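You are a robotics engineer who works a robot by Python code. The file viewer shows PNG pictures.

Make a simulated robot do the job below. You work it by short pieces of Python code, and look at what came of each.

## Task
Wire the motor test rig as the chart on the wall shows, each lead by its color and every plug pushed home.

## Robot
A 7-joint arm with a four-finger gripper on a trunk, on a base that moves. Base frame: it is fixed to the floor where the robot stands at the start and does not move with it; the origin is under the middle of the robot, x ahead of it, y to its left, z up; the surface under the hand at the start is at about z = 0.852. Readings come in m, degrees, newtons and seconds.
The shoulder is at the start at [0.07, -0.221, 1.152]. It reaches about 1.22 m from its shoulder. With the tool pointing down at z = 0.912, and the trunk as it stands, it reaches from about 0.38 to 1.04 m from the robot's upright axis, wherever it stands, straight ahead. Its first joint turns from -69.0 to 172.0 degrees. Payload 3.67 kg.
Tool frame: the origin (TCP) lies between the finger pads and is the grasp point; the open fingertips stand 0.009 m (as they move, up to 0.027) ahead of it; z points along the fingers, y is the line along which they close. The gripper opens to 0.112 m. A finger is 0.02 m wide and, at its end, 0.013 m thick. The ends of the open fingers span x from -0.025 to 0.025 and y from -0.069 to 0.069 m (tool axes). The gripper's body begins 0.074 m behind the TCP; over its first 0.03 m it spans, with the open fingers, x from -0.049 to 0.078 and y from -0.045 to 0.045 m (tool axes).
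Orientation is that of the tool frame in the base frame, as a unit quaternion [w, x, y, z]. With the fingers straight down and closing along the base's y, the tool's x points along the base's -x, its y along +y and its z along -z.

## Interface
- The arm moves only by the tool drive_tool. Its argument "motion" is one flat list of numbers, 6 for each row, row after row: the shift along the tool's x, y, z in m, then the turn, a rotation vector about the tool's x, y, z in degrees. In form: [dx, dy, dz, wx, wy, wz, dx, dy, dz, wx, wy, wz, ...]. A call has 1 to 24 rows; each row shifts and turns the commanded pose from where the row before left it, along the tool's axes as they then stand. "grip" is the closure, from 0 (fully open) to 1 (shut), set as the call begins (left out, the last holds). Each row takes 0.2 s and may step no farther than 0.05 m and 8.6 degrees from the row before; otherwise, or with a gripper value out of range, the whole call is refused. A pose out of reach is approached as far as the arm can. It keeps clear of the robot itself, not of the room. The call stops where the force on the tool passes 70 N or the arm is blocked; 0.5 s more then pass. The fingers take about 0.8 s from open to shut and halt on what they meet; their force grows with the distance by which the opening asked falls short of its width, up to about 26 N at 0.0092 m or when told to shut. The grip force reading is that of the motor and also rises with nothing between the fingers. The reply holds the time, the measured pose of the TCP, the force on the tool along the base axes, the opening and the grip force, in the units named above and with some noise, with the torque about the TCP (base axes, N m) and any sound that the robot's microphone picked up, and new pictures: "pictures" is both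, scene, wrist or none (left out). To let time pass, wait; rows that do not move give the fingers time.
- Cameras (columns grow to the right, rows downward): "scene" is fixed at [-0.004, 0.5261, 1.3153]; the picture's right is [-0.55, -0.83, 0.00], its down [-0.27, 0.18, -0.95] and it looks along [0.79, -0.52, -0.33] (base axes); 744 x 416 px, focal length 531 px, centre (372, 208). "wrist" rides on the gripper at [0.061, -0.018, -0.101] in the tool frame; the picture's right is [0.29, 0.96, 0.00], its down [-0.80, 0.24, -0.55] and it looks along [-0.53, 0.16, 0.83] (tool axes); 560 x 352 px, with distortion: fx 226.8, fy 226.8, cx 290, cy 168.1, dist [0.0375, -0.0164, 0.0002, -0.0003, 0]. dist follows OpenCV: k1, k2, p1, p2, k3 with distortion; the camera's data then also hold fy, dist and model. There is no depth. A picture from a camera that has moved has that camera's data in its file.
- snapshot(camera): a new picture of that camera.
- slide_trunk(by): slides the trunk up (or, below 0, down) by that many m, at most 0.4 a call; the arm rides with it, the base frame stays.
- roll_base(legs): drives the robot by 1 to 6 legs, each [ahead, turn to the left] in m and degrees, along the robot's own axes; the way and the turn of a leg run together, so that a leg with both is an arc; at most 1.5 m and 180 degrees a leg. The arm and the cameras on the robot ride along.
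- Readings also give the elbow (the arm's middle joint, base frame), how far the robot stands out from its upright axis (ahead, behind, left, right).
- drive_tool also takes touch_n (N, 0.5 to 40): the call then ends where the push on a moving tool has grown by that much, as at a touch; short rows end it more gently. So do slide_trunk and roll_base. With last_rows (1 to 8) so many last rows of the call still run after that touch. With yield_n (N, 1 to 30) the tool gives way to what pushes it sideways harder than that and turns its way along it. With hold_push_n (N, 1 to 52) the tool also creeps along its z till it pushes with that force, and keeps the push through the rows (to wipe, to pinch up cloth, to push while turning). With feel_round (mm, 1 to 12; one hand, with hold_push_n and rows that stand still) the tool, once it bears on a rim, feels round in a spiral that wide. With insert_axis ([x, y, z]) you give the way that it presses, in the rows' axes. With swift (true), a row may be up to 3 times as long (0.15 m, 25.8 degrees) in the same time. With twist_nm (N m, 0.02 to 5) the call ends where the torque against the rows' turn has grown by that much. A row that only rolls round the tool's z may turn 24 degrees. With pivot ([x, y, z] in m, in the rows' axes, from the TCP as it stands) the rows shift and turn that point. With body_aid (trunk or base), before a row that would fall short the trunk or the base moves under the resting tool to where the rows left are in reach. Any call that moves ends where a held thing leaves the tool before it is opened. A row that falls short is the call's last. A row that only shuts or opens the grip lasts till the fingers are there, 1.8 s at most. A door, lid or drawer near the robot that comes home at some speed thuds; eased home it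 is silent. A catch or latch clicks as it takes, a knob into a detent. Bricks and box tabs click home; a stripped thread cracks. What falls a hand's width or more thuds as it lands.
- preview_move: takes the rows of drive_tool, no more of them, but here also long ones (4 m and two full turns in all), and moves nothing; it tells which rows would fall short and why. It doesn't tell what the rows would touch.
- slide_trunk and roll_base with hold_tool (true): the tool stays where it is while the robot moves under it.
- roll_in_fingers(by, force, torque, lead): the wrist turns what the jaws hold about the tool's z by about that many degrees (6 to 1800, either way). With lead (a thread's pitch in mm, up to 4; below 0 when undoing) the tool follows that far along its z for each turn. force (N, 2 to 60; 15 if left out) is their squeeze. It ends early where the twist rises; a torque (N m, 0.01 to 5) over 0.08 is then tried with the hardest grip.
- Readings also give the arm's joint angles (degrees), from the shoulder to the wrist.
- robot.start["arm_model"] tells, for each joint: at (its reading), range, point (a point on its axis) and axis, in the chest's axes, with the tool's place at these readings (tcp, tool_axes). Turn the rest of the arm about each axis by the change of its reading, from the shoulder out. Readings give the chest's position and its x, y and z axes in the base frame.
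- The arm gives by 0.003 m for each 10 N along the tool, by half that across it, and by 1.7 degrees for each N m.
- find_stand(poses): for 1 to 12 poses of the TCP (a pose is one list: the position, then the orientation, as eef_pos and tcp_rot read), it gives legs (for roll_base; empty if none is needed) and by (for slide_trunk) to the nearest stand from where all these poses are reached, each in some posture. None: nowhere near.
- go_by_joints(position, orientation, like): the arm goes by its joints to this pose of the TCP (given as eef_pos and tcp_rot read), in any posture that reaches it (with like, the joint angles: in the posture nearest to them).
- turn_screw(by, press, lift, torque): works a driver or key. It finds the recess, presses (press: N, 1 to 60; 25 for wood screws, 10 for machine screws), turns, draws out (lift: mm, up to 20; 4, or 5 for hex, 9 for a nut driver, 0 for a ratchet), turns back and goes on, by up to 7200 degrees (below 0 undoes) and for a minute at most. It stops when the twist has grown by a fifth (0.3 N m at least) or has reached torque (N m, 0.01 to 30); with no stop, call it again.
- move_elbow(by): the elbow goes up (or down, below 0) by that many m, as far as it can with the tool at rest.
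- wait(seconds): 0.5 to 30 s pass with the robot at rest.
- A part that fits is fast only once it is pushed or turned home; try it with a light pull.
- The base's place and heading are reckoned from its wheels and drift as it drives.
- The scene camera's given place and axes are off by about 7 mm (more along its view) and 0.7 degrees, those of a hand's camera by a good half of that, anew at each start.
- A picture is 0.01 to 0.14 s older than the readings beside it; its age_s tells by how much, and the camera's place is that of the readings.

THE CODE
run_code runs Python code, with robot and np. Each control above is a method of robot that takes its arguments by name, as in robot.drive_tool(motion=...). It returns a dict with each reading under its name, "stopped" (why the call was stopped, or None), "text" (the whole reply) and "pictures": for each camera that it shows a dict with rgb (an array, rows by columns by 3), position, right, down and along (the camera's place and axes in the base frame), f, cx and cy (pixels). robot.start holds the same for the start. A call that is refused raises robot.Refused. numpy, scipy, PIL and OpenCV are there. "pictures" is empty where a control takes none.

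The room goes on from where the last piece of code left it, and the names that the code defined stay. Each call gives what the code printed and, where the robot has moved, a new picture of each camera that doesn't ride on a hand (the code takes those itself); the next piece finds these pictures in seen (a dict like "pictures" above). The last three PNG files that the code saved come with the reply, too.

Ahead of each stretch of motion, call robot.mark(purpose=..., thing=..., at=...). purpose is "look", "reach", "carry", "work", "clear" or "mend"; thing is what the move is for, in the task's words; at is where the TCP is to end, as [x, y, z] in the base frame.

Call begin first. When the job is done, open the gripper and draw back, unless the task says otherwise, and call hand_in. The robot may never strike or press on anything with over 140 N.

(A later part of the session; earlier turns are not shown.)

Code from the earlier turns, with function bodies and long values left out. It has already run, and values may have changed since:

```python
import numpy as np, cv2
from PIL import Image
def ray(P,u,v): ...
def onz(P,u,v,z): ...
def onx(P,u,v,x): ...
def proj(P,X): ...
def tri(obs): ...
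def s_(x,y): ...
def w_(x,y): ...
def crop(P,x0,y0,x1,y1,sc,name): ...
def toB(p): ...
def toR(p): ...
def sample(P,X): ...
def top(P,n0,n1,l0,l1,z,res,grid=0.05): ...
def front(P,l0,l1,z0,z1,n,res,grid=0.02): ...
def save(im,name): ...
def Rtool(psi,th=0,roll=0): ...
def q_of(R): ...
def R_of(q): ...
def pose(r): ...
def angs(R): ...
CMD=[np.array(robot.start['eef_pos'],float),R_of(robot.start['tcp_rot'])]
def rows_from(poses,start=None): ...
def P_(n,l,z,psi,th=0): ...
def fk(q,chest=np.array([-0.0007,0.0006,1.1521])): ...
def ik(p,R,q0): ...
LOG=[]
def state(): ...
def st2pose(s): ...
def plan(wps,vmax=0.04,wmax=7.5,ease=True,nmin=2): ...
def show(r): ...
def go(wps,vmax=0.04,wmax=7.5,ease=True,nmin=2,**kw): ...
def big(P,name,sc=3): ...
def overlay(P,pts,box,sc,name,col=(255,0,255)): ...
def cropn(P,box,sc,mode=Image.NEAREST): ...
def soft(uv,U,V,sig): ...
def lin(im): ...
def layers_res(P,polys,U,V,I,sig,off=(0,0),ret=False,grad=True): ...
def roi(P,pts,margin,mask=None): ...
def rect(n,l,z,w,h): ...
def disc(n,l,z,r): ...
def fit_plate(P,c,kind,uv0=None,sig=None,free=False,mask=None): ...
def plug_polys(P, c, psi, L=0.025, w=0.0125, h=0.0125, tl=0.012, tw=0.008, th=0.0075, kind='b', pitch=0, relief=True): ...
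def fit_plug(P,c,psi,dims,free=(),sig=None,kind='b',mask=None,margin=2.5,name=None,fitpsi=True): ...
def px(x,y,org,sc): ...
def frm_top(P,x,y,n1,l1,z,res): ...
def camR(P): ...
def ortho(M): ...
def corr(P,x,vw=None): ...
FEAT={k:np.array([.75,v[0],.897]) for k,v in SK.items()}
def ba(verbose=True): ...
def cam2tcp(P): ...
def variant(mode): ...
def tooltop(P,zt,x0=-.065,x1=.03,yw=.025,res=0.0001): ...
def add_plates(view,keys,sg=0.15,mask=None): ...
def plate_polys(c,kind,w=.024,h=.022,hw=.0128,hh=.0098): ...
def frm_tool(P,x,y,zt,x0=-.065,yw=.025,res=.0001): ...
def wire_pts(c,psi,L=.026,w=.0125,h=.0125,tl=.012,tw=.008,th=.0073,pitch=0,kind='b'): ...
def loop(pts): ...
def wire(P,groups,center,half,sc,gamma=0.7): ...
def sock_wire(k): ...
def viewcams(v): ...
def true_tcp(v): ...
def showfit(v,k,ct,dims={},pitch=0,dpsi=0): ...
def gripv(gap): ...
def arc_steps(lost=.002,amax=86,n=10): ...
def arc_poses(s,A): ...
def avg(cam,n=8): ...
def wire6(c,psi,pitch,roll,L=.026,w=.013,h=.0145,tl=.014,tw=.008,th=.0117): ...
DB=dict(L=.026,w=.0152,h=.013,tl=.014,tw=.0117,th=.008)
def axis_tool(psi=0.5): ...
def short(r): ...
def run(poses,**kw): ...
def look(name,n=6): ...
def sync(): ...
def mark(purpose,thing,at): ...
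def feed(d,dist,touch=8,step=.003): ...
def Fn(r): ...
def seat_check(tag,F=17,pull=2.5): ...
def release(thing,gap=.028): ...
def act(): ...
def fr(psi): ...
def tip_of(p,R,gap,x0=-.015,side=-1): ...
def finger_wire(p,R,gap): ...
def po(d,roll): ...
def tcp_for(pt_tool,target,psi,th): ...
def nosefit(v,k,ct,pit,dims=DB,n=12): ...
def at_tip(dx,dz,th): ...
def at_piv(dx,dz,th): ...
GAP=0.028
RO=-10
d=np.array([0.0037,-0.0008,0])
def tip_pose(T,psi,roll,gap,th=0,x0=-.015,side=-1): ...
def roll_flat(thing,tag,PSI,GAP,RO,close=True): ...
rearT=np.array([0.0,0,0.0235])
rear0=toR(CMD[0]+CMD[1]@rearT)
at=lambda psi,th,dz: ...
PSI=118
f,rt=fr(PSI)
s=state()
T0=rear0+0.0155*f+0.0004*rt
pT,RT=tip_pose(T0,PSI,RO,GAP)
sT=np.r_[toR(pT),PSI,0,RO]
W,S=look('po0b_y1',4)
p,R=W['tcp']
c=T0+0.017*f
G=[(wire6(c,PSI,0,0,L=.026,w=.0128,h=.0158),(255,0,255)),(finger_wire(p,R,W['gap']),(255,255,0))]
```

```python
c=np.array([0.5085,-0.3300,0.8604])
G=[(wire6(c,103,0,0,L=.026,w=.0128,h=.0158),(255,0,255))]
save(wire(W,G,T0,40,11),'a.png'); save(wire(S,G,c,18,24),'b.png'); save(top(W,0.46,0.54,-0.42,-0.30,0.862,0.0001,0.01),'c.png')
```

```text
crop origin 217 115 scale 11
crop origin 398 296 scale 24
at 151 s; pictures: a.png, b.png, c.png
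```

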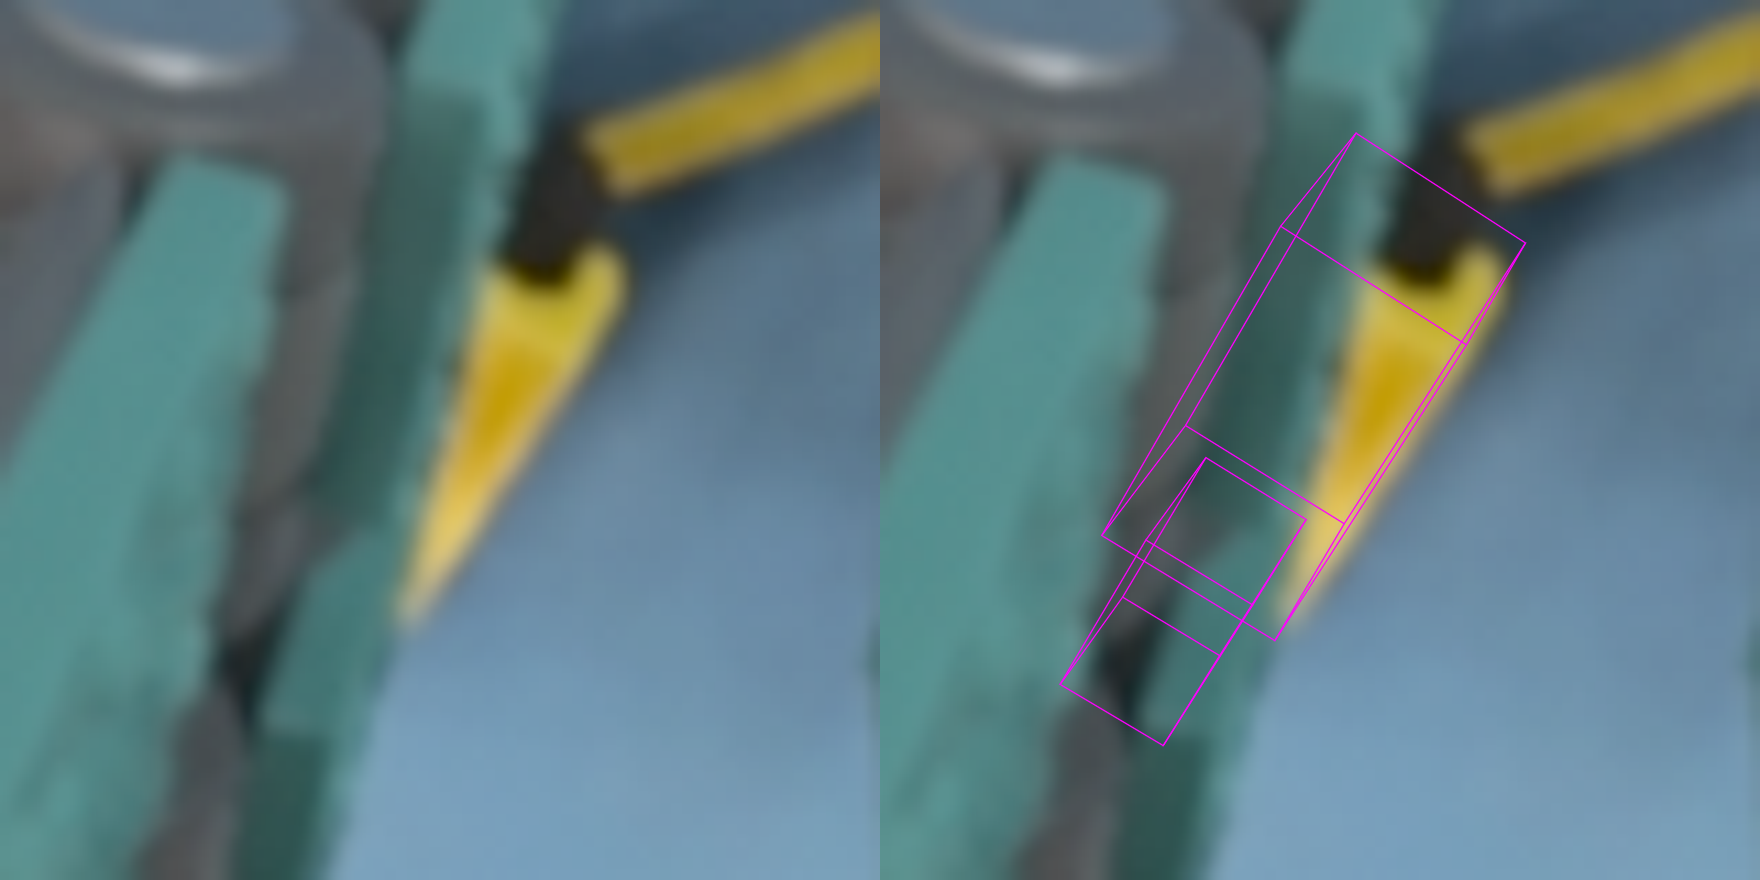

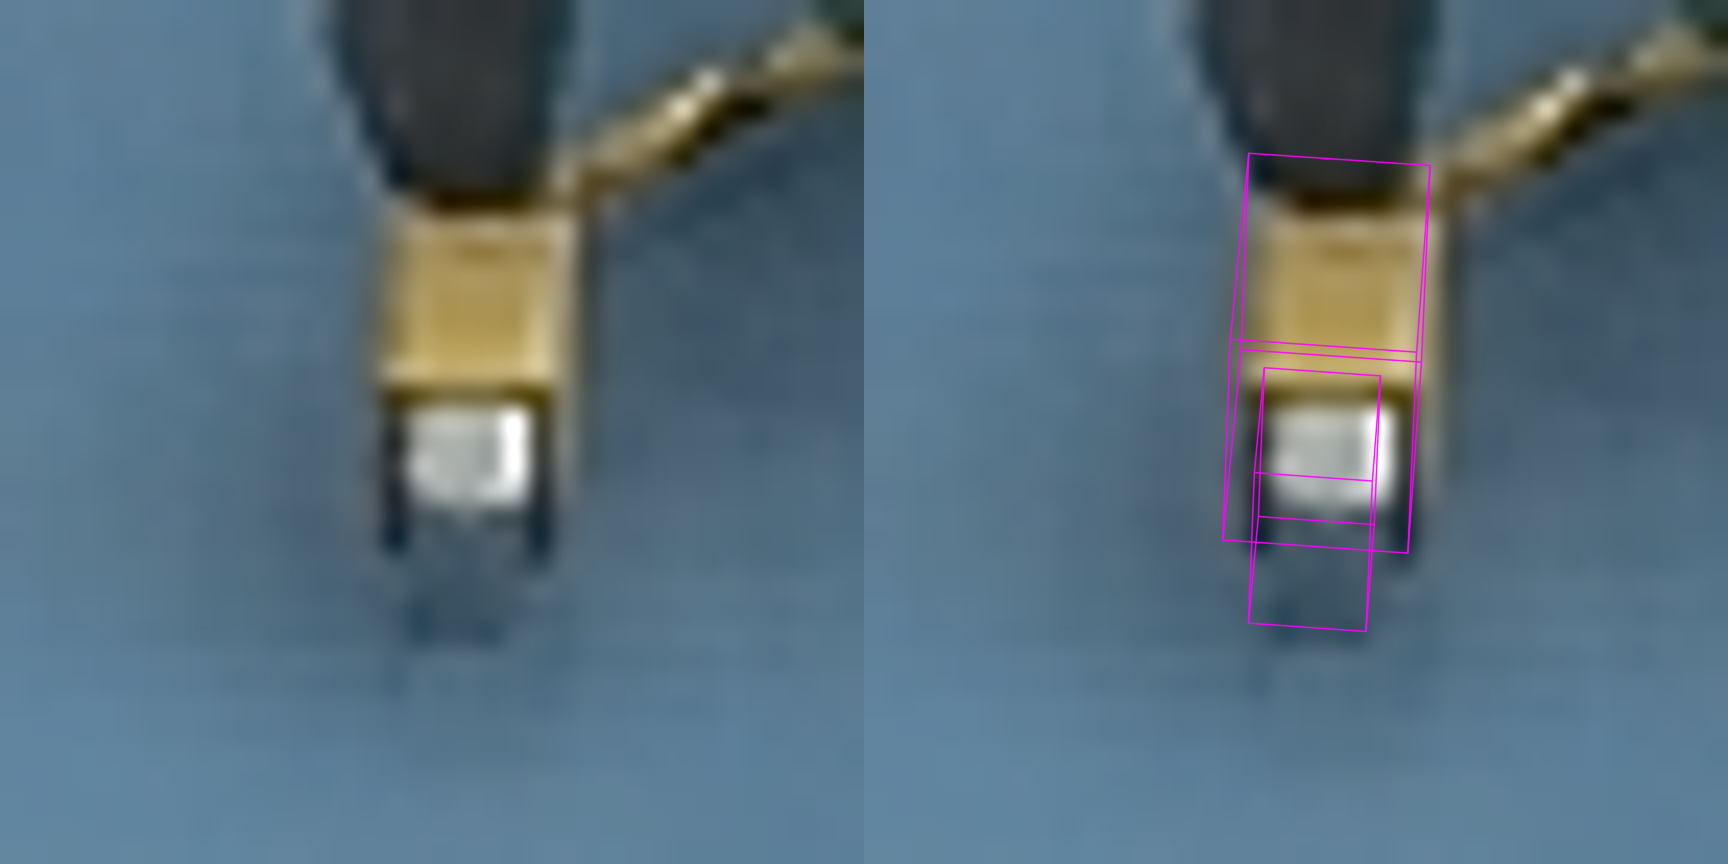

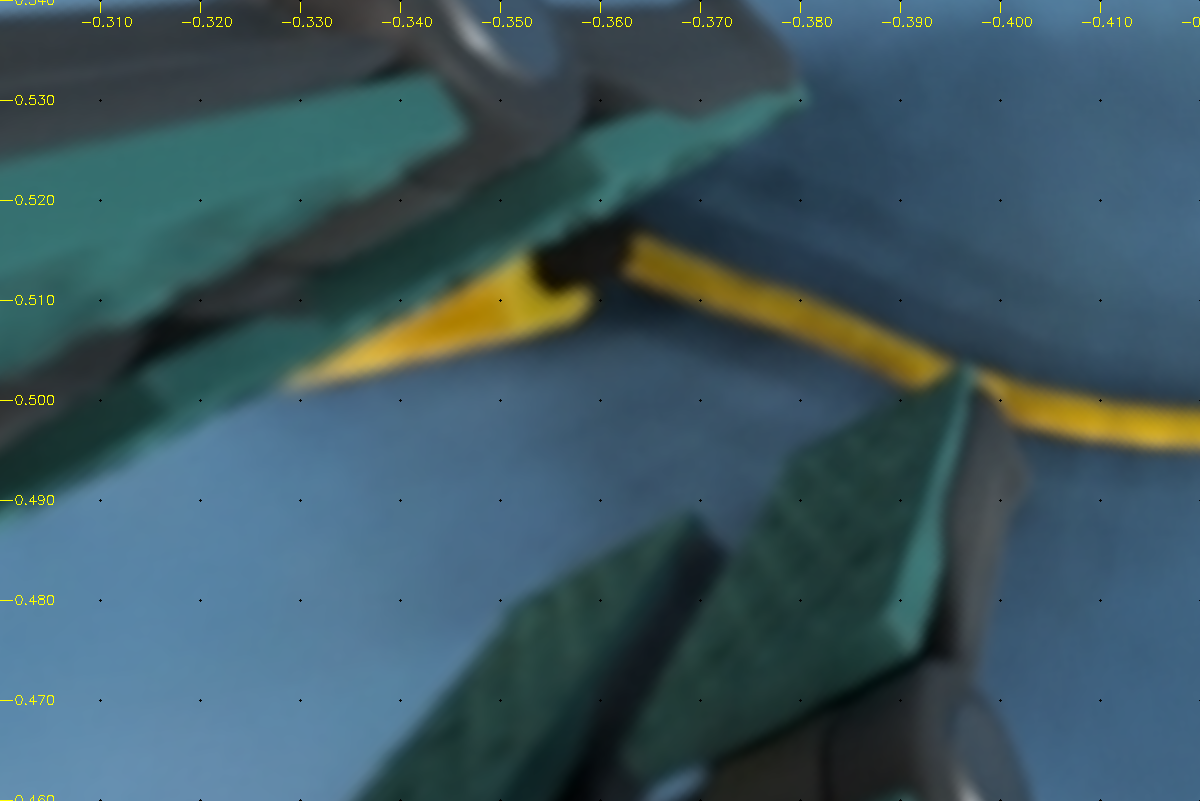

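```python
PSI=103.5; f,rt=fr(PSI); RO=-13
c=np.array([0.5075,-0.3305,0.8604]); T0=c-0.017*f+0.0006*rt
offs=state()[:3]-act()[:3]; offs[2]=0; print(offs)
s=state(); ps=[]
def tp(z,k=1):
    T=T0.copy()+offs*.5; T[2]=z; p,R=tip_pose(T,PSI,RO,GAP); return np.r_[toR(p),PSI,0,RO]
e=tp(0.8735)
run([st2pose(s*.55+e*.45+[0,0,.0005,0,0,0]),st2pose(s*.12+e*.88),st2pose(e)])
W,S=look('po0c_y1',4); p,R=W['tcp']; tip=tip_of(p,R,GAP); print('tip',tip,'want',T0,'lat err',(tip-T0)@rt)
G=[(wire6(c,PSI,0,0,L=.026,w=.0128,h=.0158),(255,0,255)),(finger_wire(p,R,W['gap']),(255,255,0))]
save(wire(W,G,tip,45,10),'a.png'); save(wire(S,G,tip,20,22),'b.png')
```

```text
[-0.0008  0.0009  0.    ]
[]
t 152.3 rig [ 0.4964 -0.3665  0.8962] ang [103.4    0.03 -12.92] F [0.4 0.3 0. ] T [-0.01 -0.    0.  ] gap 0.0281 0.0 stop None
cam-read mm [ 1.9  1.  -0.2] cmd [  0.496   -0.3656   0.8964 103.5      0.     -13.    ]
tip [ 0.512  -0.3474  0.8733] want [ 0.5121 -0.3469  0.8604] lat err -0.00018900383674329572
crop origin 213 107 scale 10
crop origin 397 281 scale 22
at 152 s; pictures: scene, a.png, b.png
```

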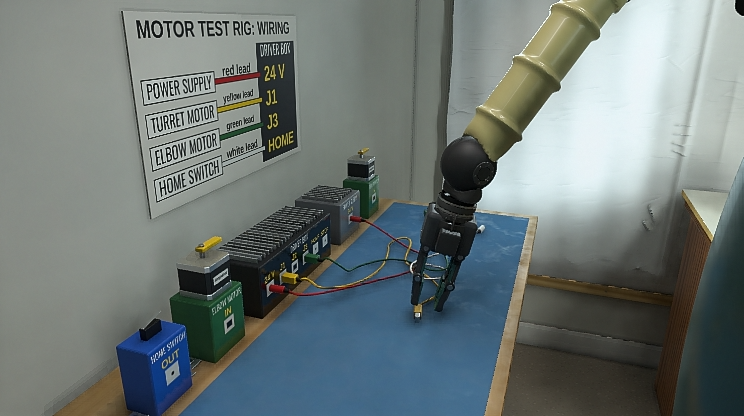

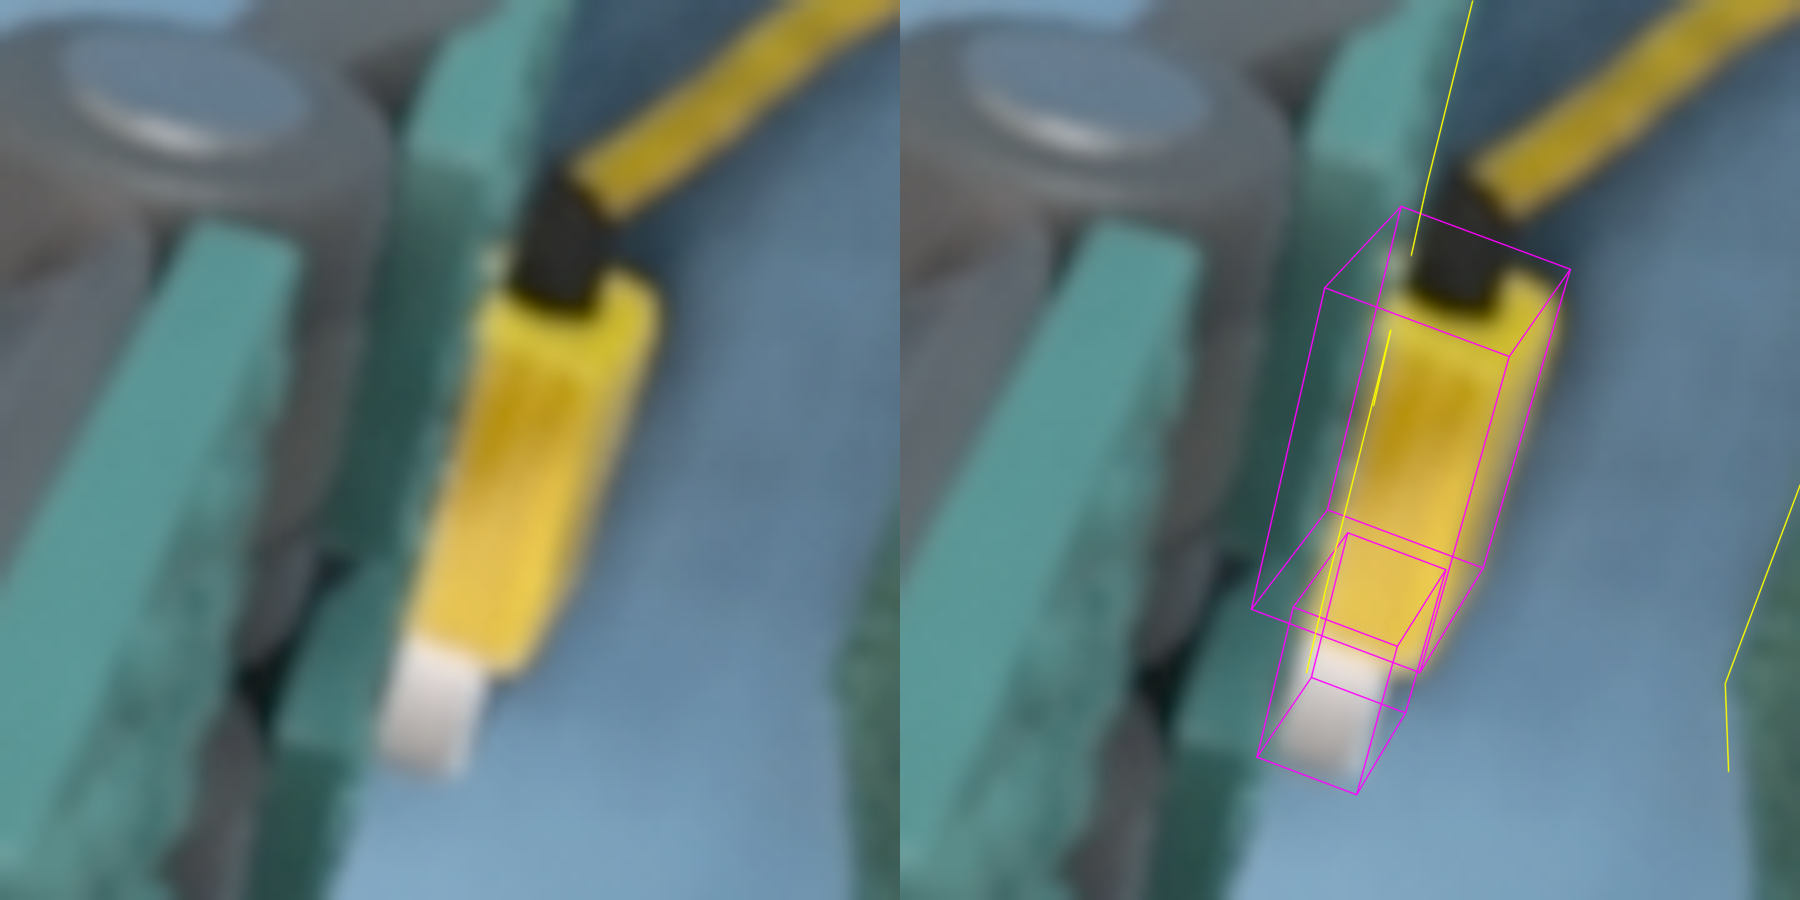

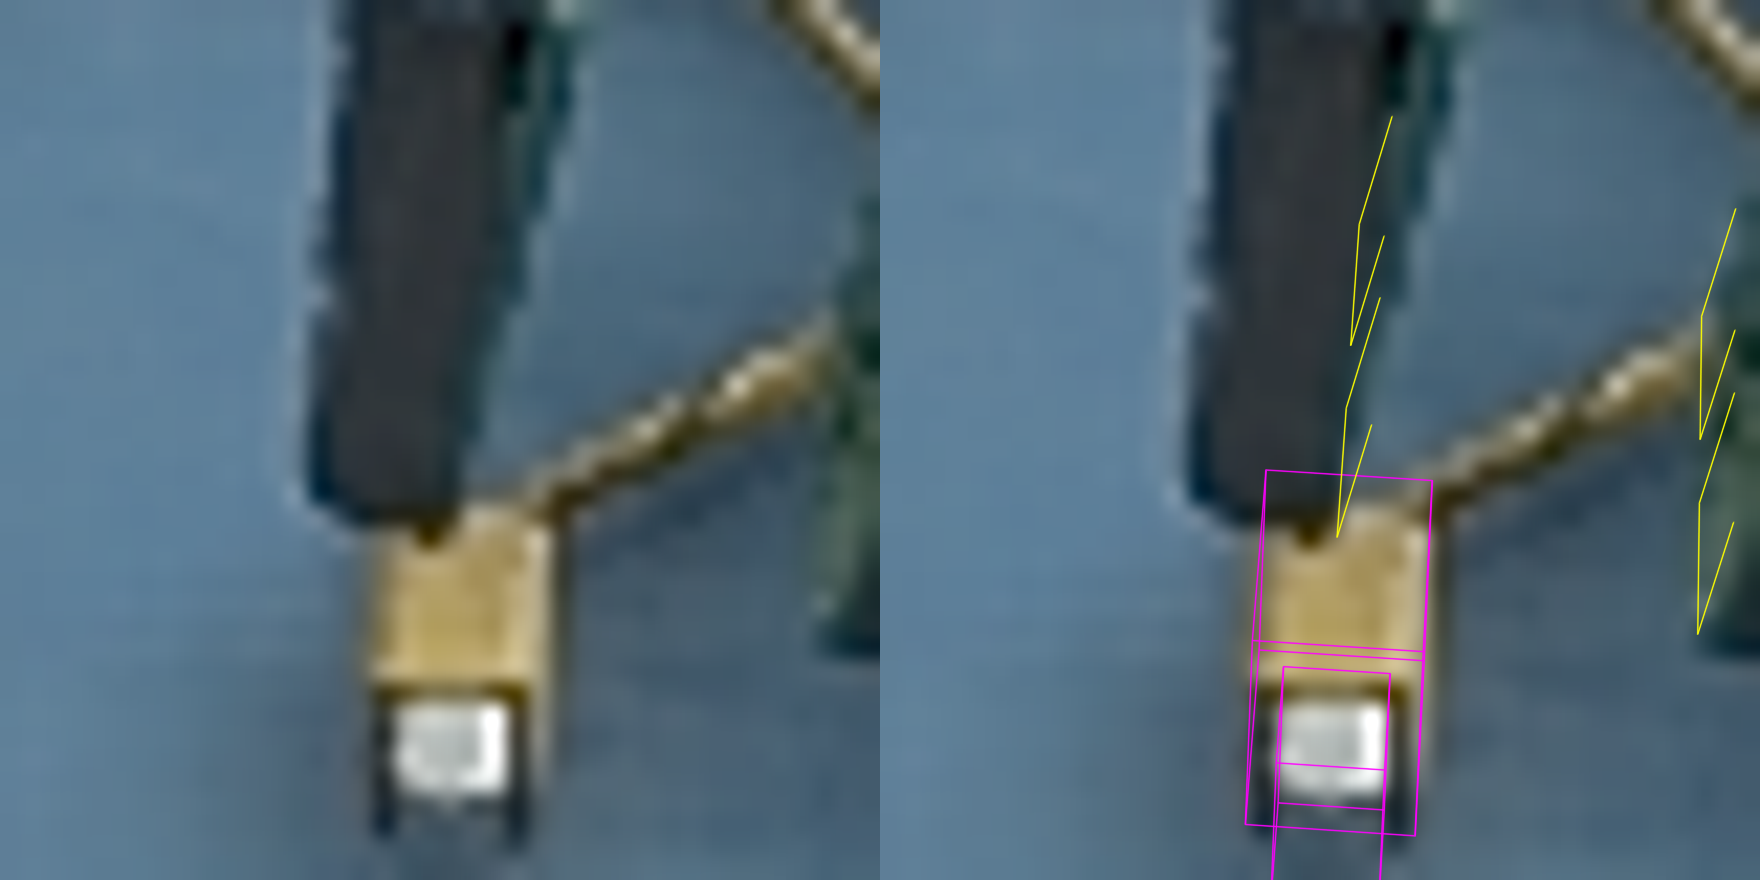

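```python
s=state(); d=-0.0005*rt
r=run([st2pose(s+np.r_[d+[0,0,-z],0,0,0]) for z in (.002,.004,.0055,.007,.0085)],touch_n=2.5)
sync(); C0=tip_of(CMD[0],CMD[1],GAP); print('C0',C0)
po=lambda d,ro,gap,th=0: tip_pose(C0+rt*d[0]/1000+[0,0,d[1]/1000],PSI,ro,gap,th)
def where(gap):
    p,R=pose(LOG[-1]); t=tip_of(p,R,gap)-C0; F=toR(LOG[-1]['ft_force']); print('d',round(t@rt*1000,1),round(t[2]*1000,1),'F right,up',round(F@rt,1),round(F[2],1))
mark('work','roll the yellow plug flat',toR(po((19,-12),0,.0195,3)[0]))
r=run([po(d,RO,GAP) for d in [(0,-2.2),(3.4,-2.1),(6.5,-2.2),(9,-2.7)]]); where(GAP)
W,S=look('po2_y1',3)
def rollpics(W,S):
    u,v=proj(S,toB(C0))[0].astype(int)
    save(np.hstack([(255*(cropn(W,(215,70,365,220),5,Image.BICUBIC)/255.)**.7).astype(np.uint8),cropn(S,(u-25,v-25,u+25,v+25),15,Image.BICUBIC)]),'d.png')
rollpics(W,S)
```

```text
["stopped in row 4: the force on the tool changed by as much as was asked; the commanded pose now lies on the row's line, as far along as the tool got"]
t 153.5 rig [ 0.4972 -0.3655  0.8889] ang [103.51   0.02 -12.93] F [0.5 1.2 0.5] T [ 0.03  0.04 -0.02] gap 0.0281 0.4 stop stopped in row 4: the force on the tool changed by as much as was asked; the commanded pose now lies on the row's line, as far along as the tool got
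C0 [ 0.5128 -0.3464  0.866 ]
[]
t 154.7 rig [ 0.5056 -0.3639  0.8899] ang [103.5   -0.21 -13.63] F [ 2.1 -1.1  4.2] T [ 0.11 -0.09 -0.08] gap 0.0286 1.3 stop None
d 8.8 1.2 F right,up 1.8 4.2
cam-read mm [ 2.6 -1.   0. ] cmd [  0.5059  -0.3634   0.8862 103.5      0.     -13.    ]
at 155 s; pictures: scene, d.png
```

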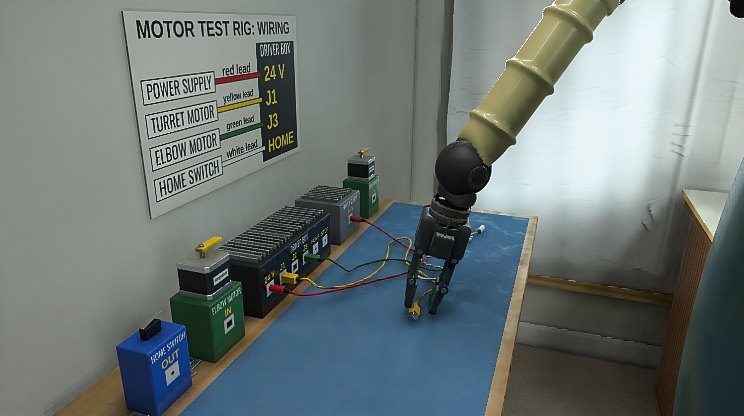

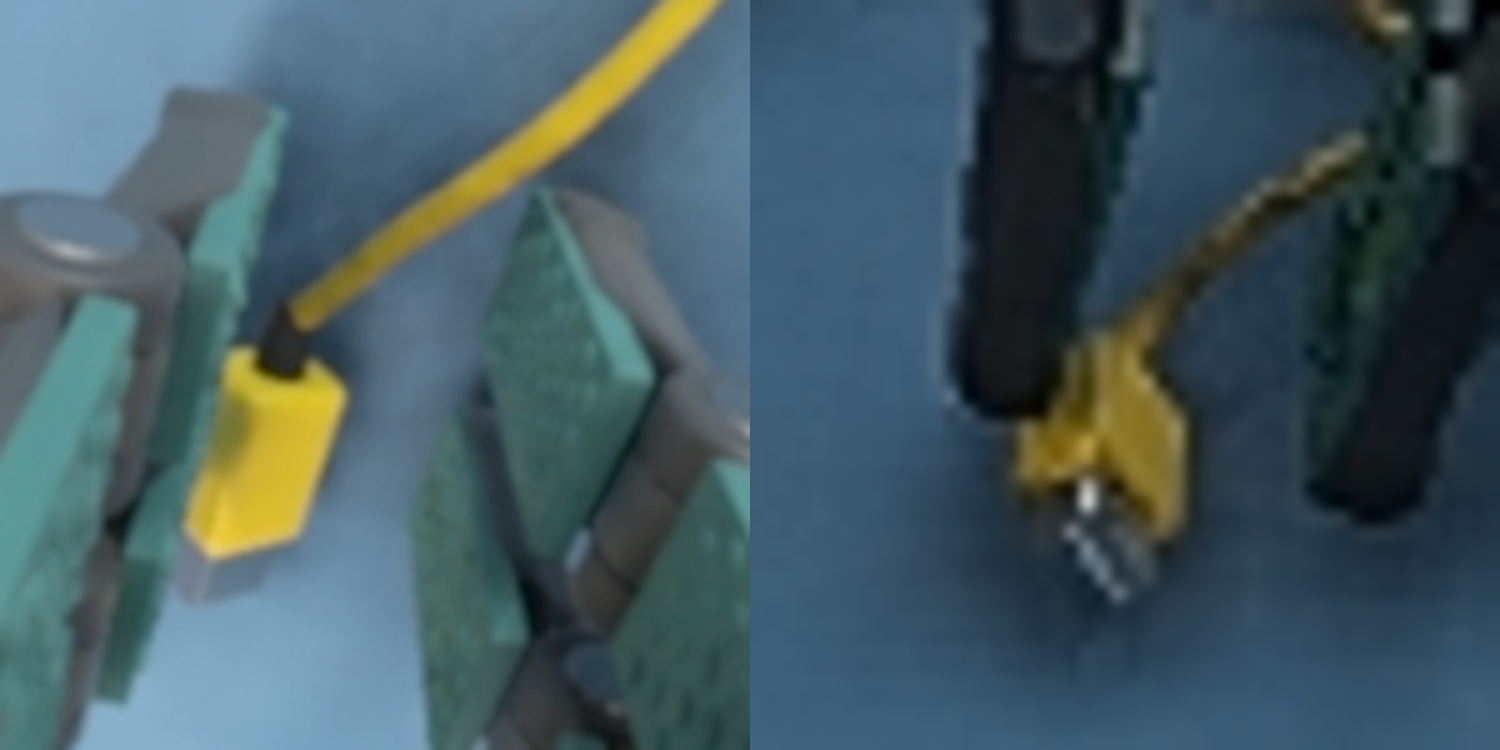

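```python
def ray(P,uv):
    # numeric inverse of proj
    from scipy.optimize import least_squares as ls
    g=lambda x: P['position']+np.array(P['along'])+x[0]*np.array(P['right'])+x[1]*np.array(P['down'])
    x=ls(lambda x: proj(P,g(x))[0]-uv,[0,0]).x; d=g(x)-P['position']; return d/np.linalg.norm(d)
u,v=proj(S,toB(C0))[0].astype(int)
im=cropn(S,(u-25,v-25,u+35,v+25),18,Image.BICUBIC).copy()
for (x,y) in ((380,260),(450,212),(530,162)):
    uv=np.array([215+x/5-.5,70+y/5-.5]); d=ray(W,uv)
    for z in (0.856,0.860,0.864,0.868,0.872,0.876):
        X=W['position']+d*(z-W['position'][2])/d[2]; q=(proj(S,X)[0]-[u-25,v-25]+.5)*18
        cv2.circle(im,tuple(q.astype(int)),3,(255,0,0),-1); cv2.putText(im,'%d'%round((z-.8524)*1000),(int(q[0])+5,int(q[1])),0,.5,(255,255,255),1)
p,R=W['tcp']; print('left rear tip z',(tip_of(p,R,GAP,x0=.025,side=1)[2]-.8524)*1000)
save(im,'a.png')
```

```text
left rear tip z 8.344029559704369
at 155 s; pictures: a.png
```

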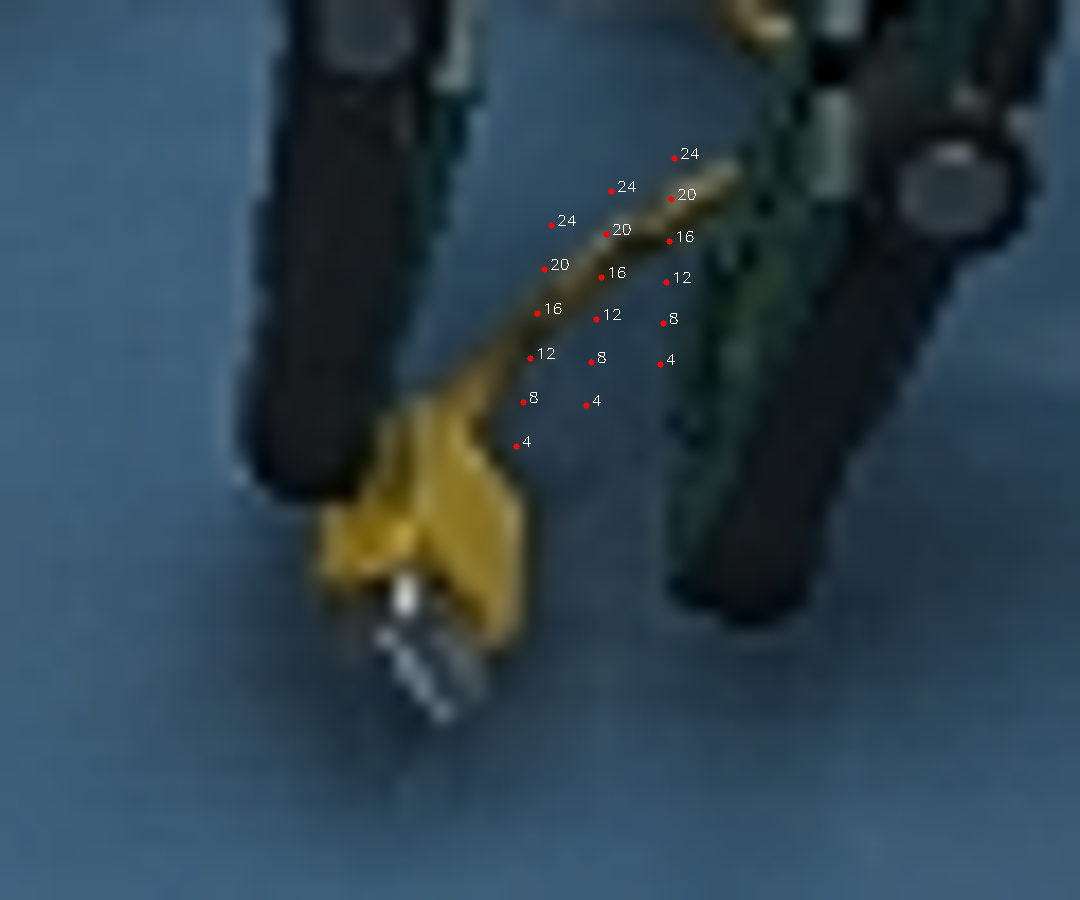

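```python
r=run([po(d,ro,.0195,th) for d,ro,th in [((9.3,-3.1),-13,0),((11.2,-4.4),-13,0),((13.2,-6.3),-12,0),((15.2,-8.4),-10,0),((17,-10.5),-7,.5),((18.5,-12.2),-3.5,2),((19,-13),0,3)]],grip=gripv(.0195)); where(.0195)
q=robot.snapshot(camera='wrist')['pictures']['wrist']; q2=robot.snapshot(camera='scene')['pictures']['scene']
if np.linalg.norm(r['ft_force'])<6:
    mark('reach','yellow plug',state()[:3]); r=run([tuple(CMD)],grip=1.0)
W,S=look('grip_y1',4)
rollpics(q,q2); Image.open('d.png').save('e.png'); rollpics(W,S)
```

```text
[]
t 156.9 rig [ 0.5249 -0.3619  0.8817] ang [103.37   2.84  -0.44] F [-0.2 -0.4  0.1] T [-0.01  0.04 -0.01] gap 0.0196 0.0 stop None
d 18.1 -10.2 F right,up -0.2 0.1
['mean force: [-0.44, 0.09, 0.0]']
t 157.6 rig [ 0.5263 -0.3616  0.8809] ang [103.37   2.84  -0.44] F [-0.1  0.6  0.3] T [0.01 0.01 0.  ] gap 0.0157 26.1 stop None
cam-read mm [0.1 1.2 1.1] cmd [  0.5256  -0.3601   0.8789 103.5      3.       0.    ]
at 158 s; pictures: scene, e.png, d.png
```

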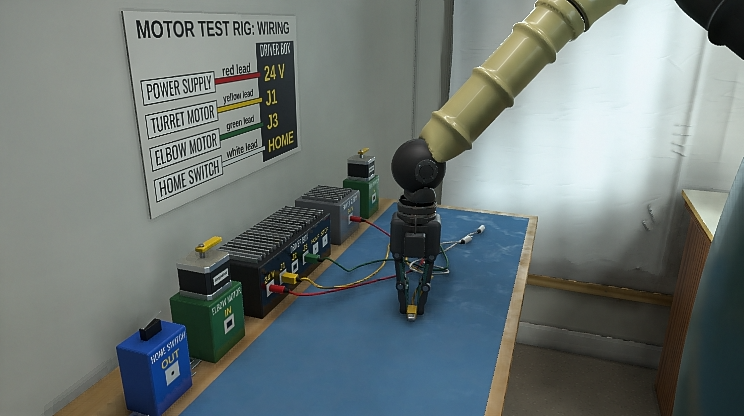

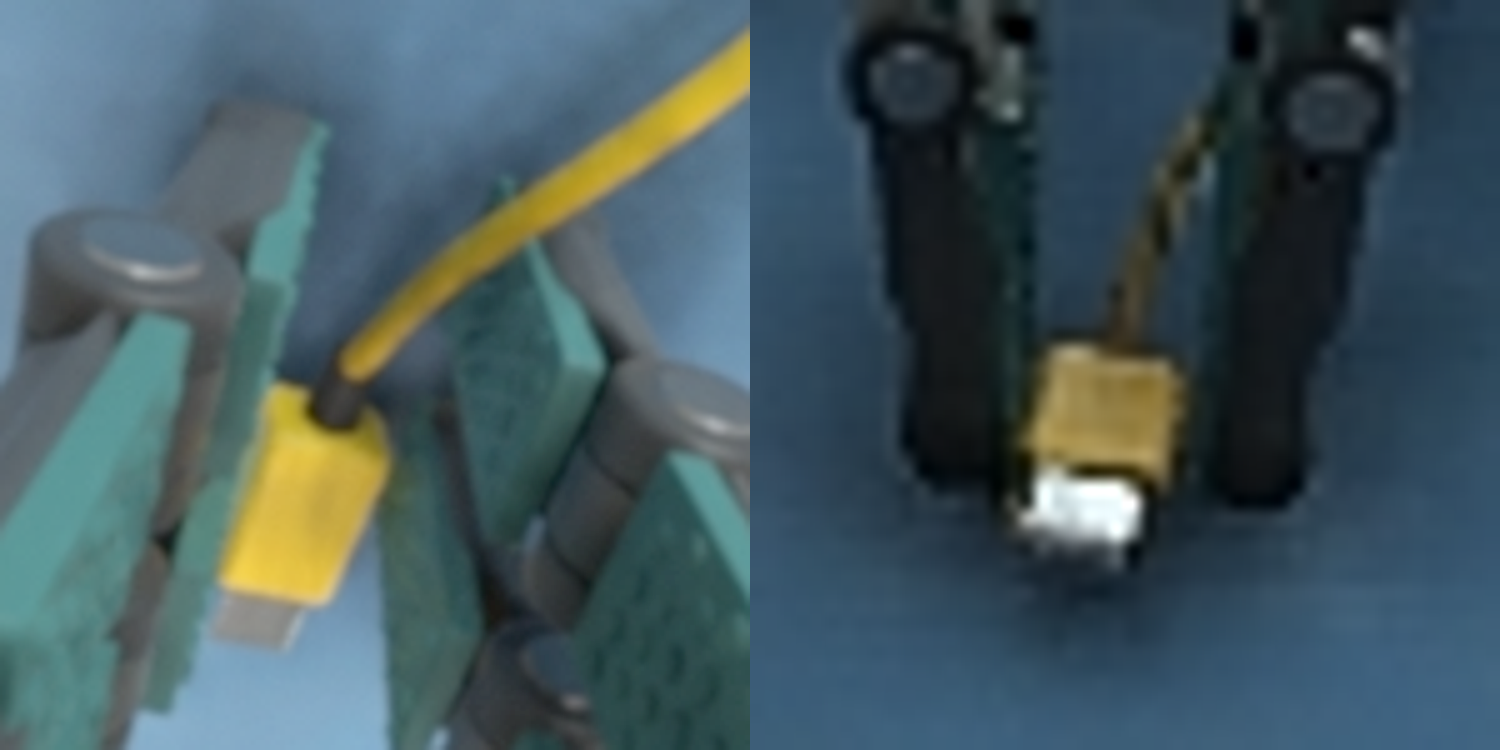

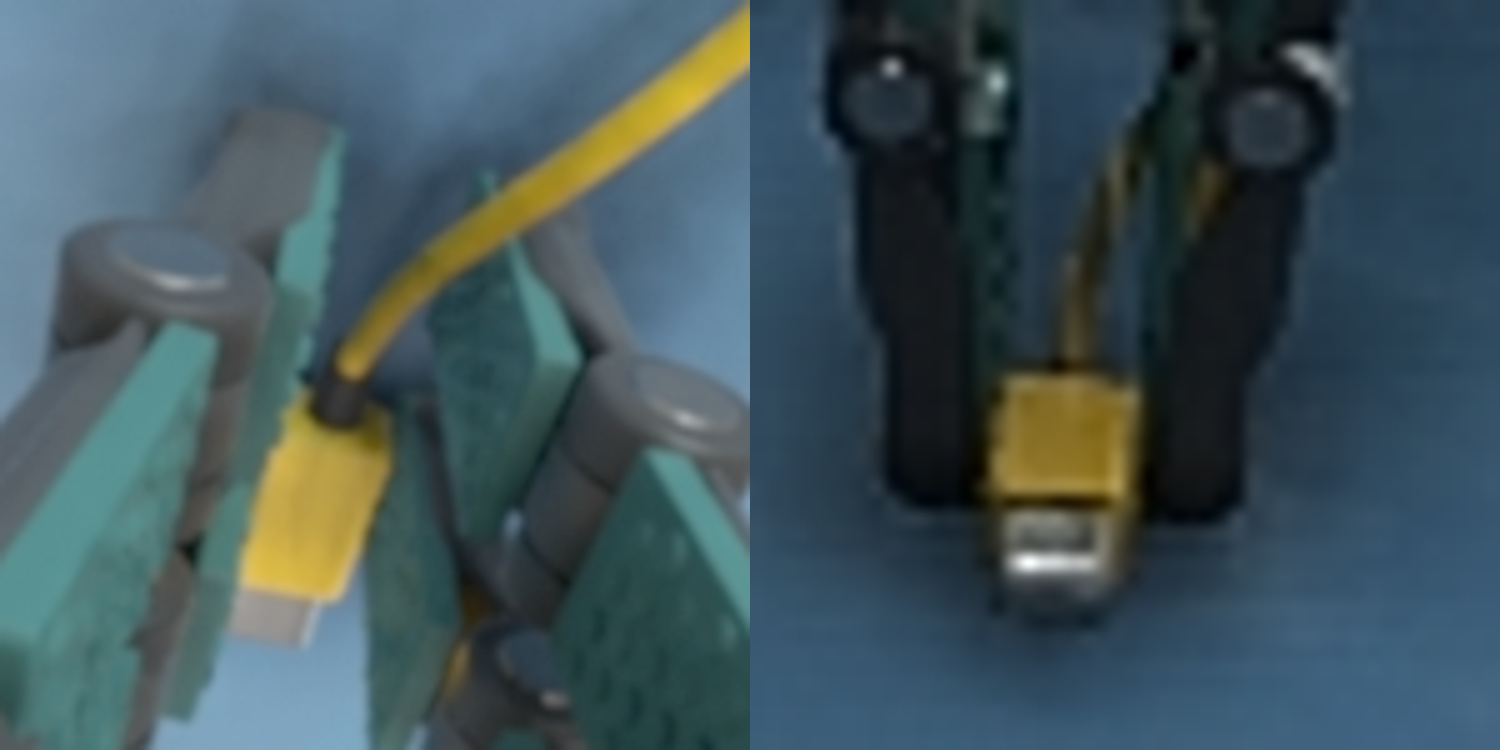

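```python
showfit('grip_y1',None,[-0.0335,0.0004,0.0243],DB,pitch=-4)
W,S=viewcams('grip_y1'); Wy=viewcams('grip2_y2')[0]; Wl=viewcams('lev_J3')[0]
save(np.hstack([tooltop(W,0.0165),tooltop(Wy,0.0165),tooltop(Wl,0.0165)]),'c.png')
```

```text
crop origin 237 144 scale 11
crop origin 390 293 scale 20
at 158 s; pictures: a.png, b.png, c.png
```

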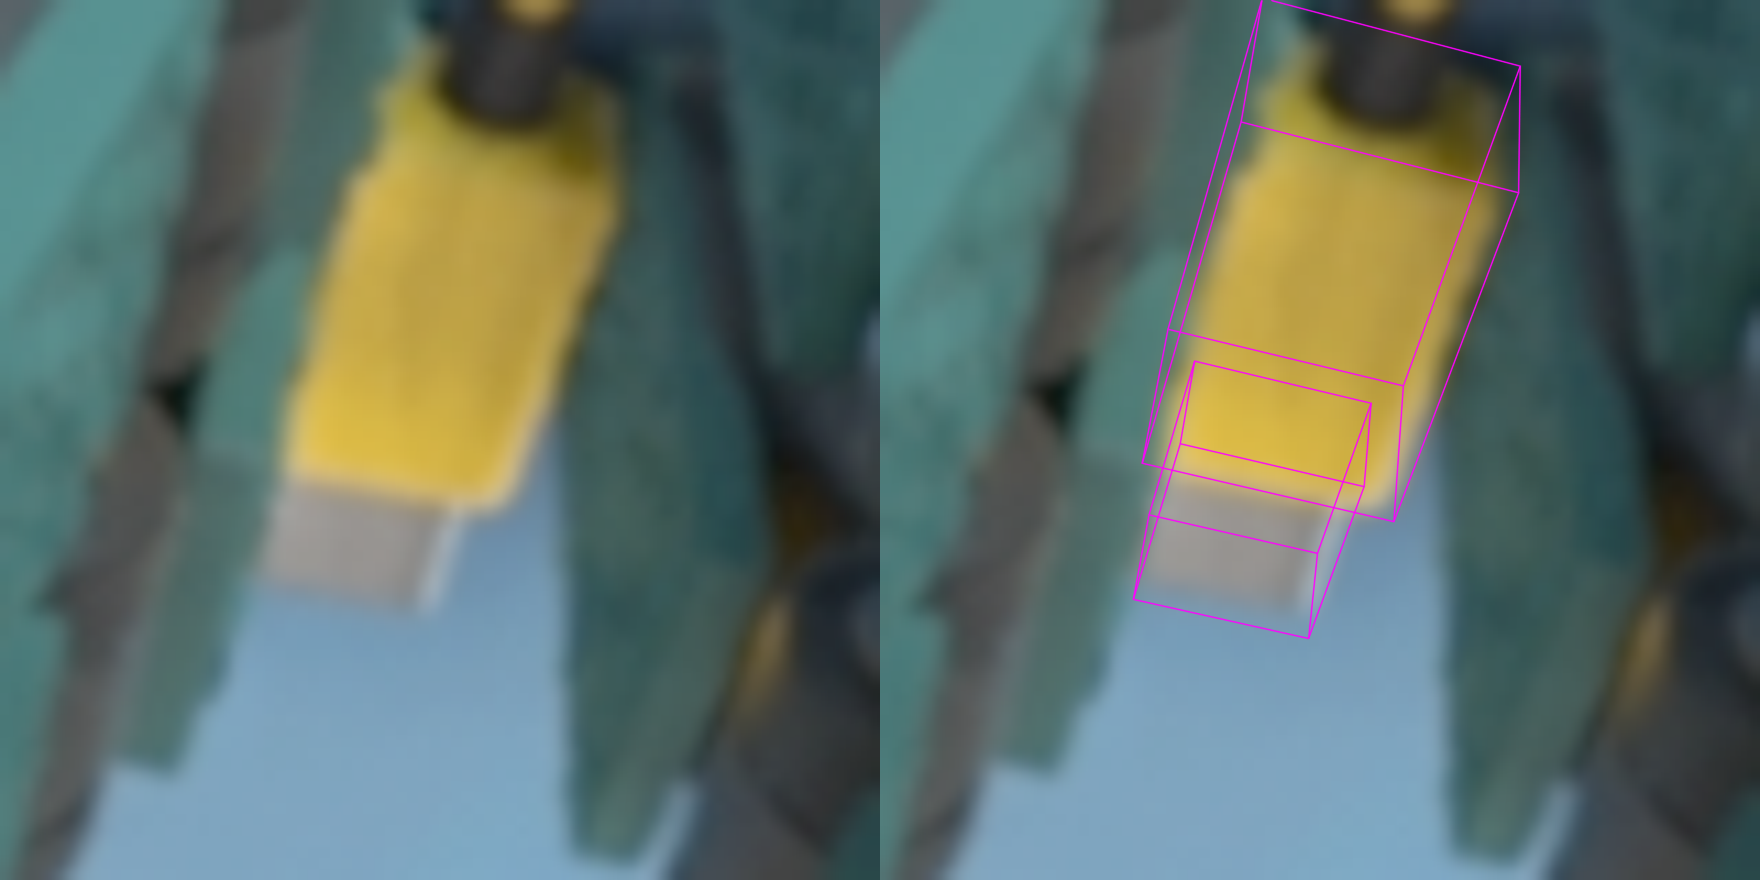

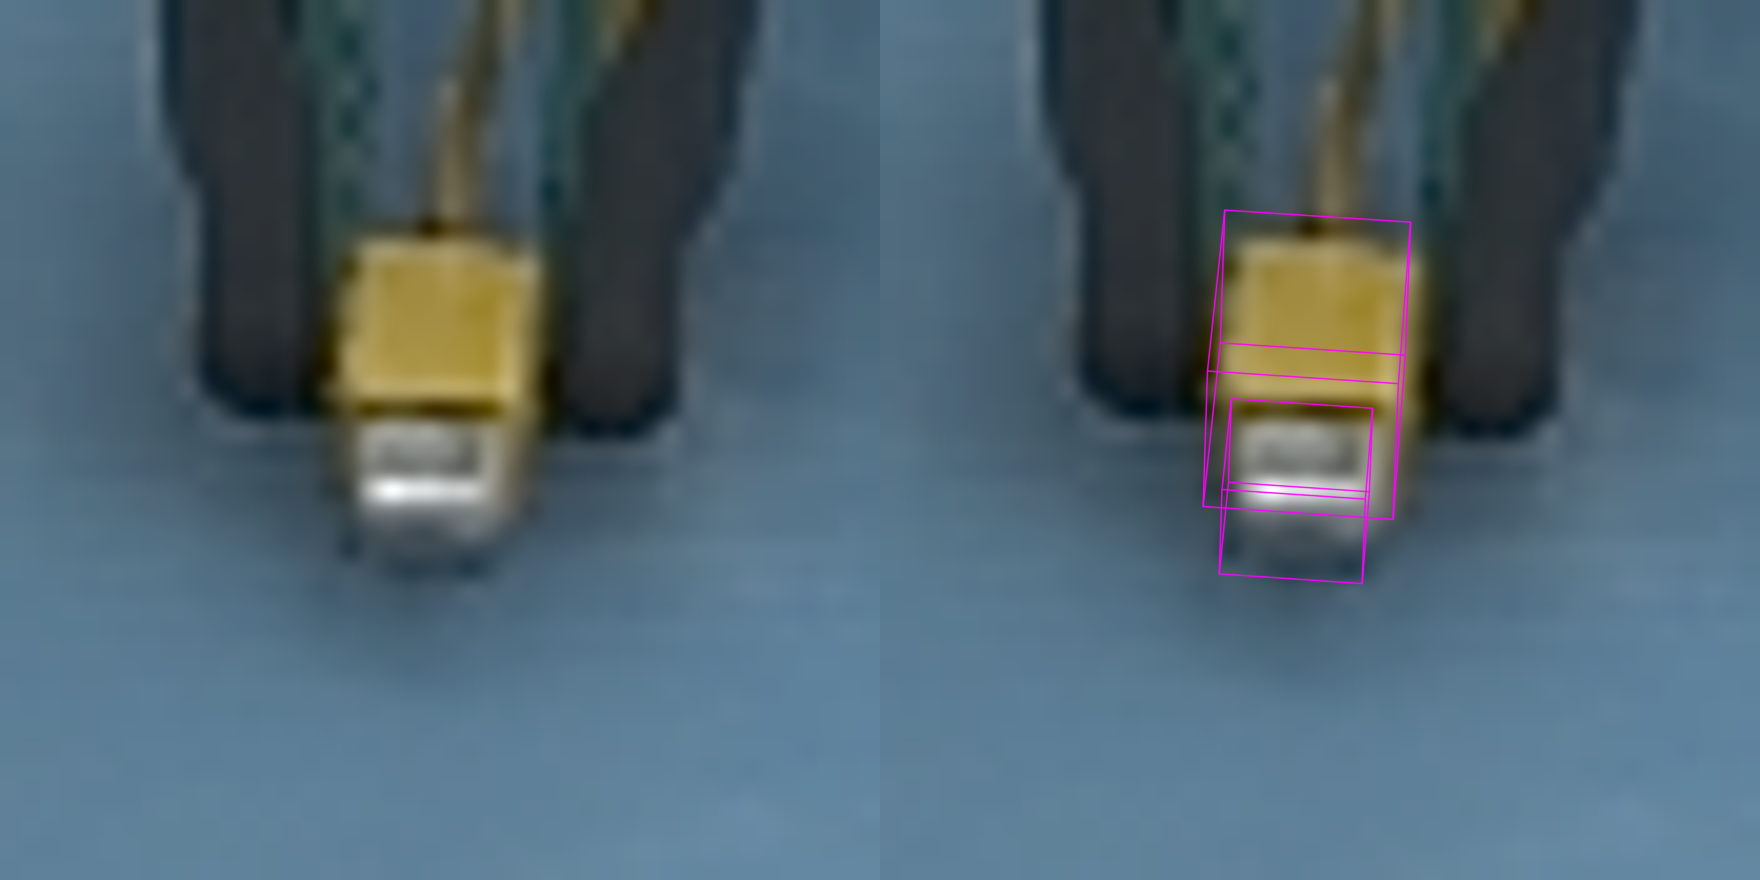

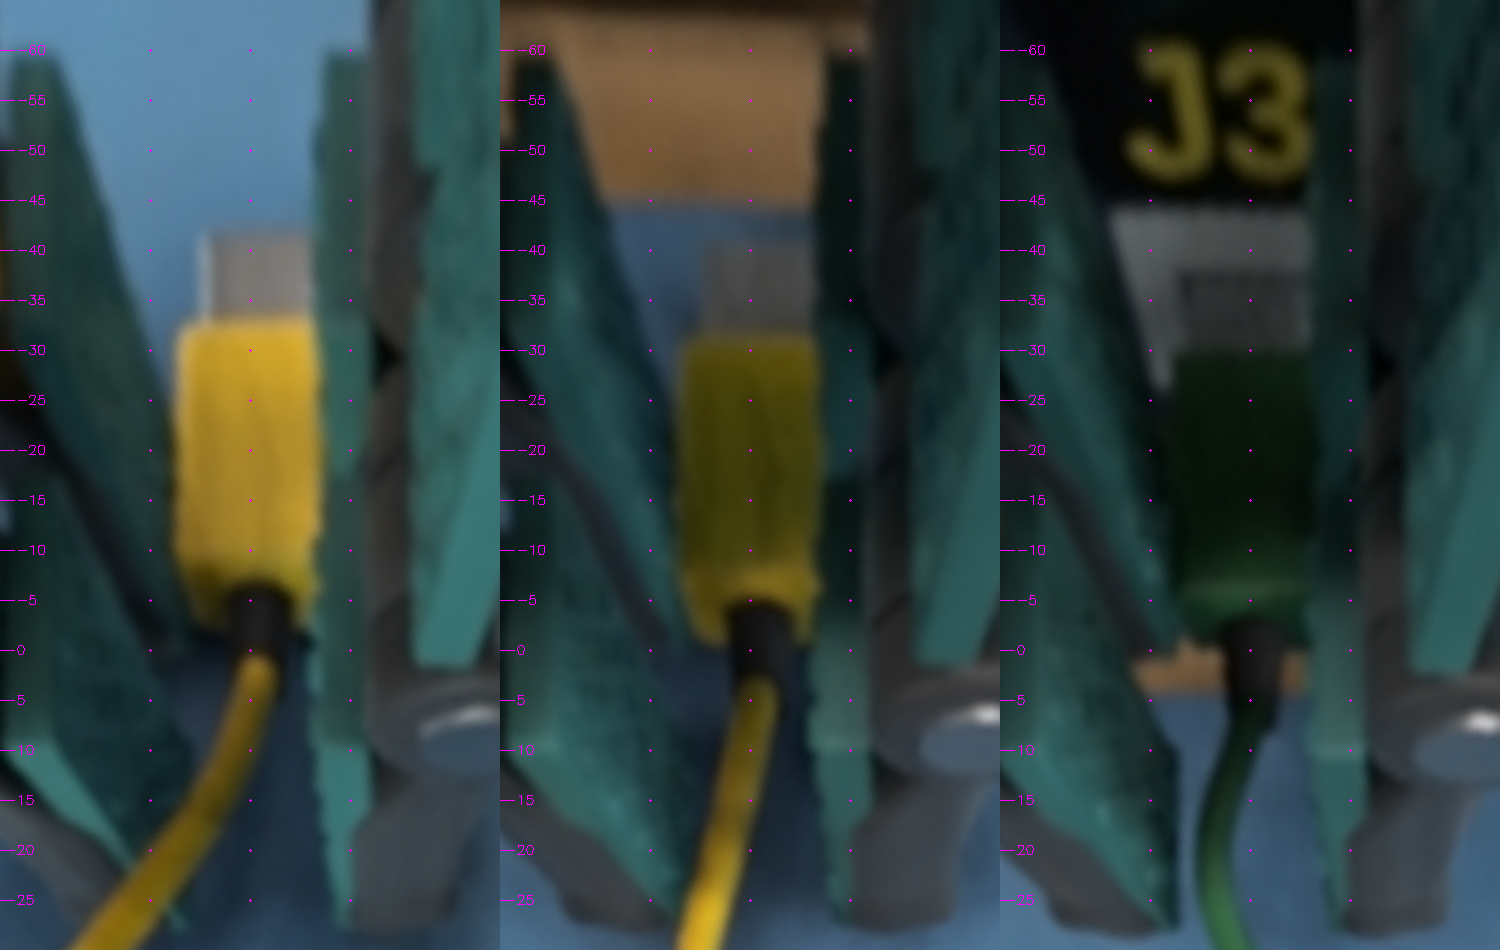

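```python
ctY=[-0.0345,0.0004,0.0243]
pre=np.r_[tcp_for(ctY,FEAT['tur']+[-0.021,0,0.0003],0.5,4),0.5,4,0]; print(pre)
mark('carry','yellow plug to the turret motor',pre[:3]+[.021,0,0])
go([[0.545,-0.345,0.897,98,3,0],[0.595,-0.335,0.912,82,3,0],[0.648,-0.365,0.94,55,3,0],[0.675,-0.46,0.975,28,3,0],[0.678,-0.60,0.985,10,3,0],[0.680,-0.72,0.96,2,4,0],[0.686,-0.779,0.927,0.5,4,0],pre],vmax=0.036,wmax=8)
W,S=look('pre_tur'); big(W,'w.png')
nosefit('pre_tur','tur',ctY,-4)
```

```text
[ 0.6938 -0.7905  0.9162  0.5     4.      0.    ]
[]
t 162.4 rig [ 0.6918 -0.7927  0.9191] ang [ 0.27  4.17 -0.19] F [-0.6  1.4  0. ] T [-0.02 -0.03  0.  ] gap 0.0164 25.8 stop None
cam-read mm [-1.  -0.2  0.6] cmd [ 0.6938 -0.7905  0.9162  0.5     4.      0.    ]
front [ 0.728  -0.7922  0.8974] tip [ 0.742  -0.7921  0.8974] socket-tip mm [ 8.88  2.35 -3.37]
crop origin 365 180 scale 27
crop origin 239 152 scale 14
at 162 s; pictures: scene, w.png, b.png, a.png
```

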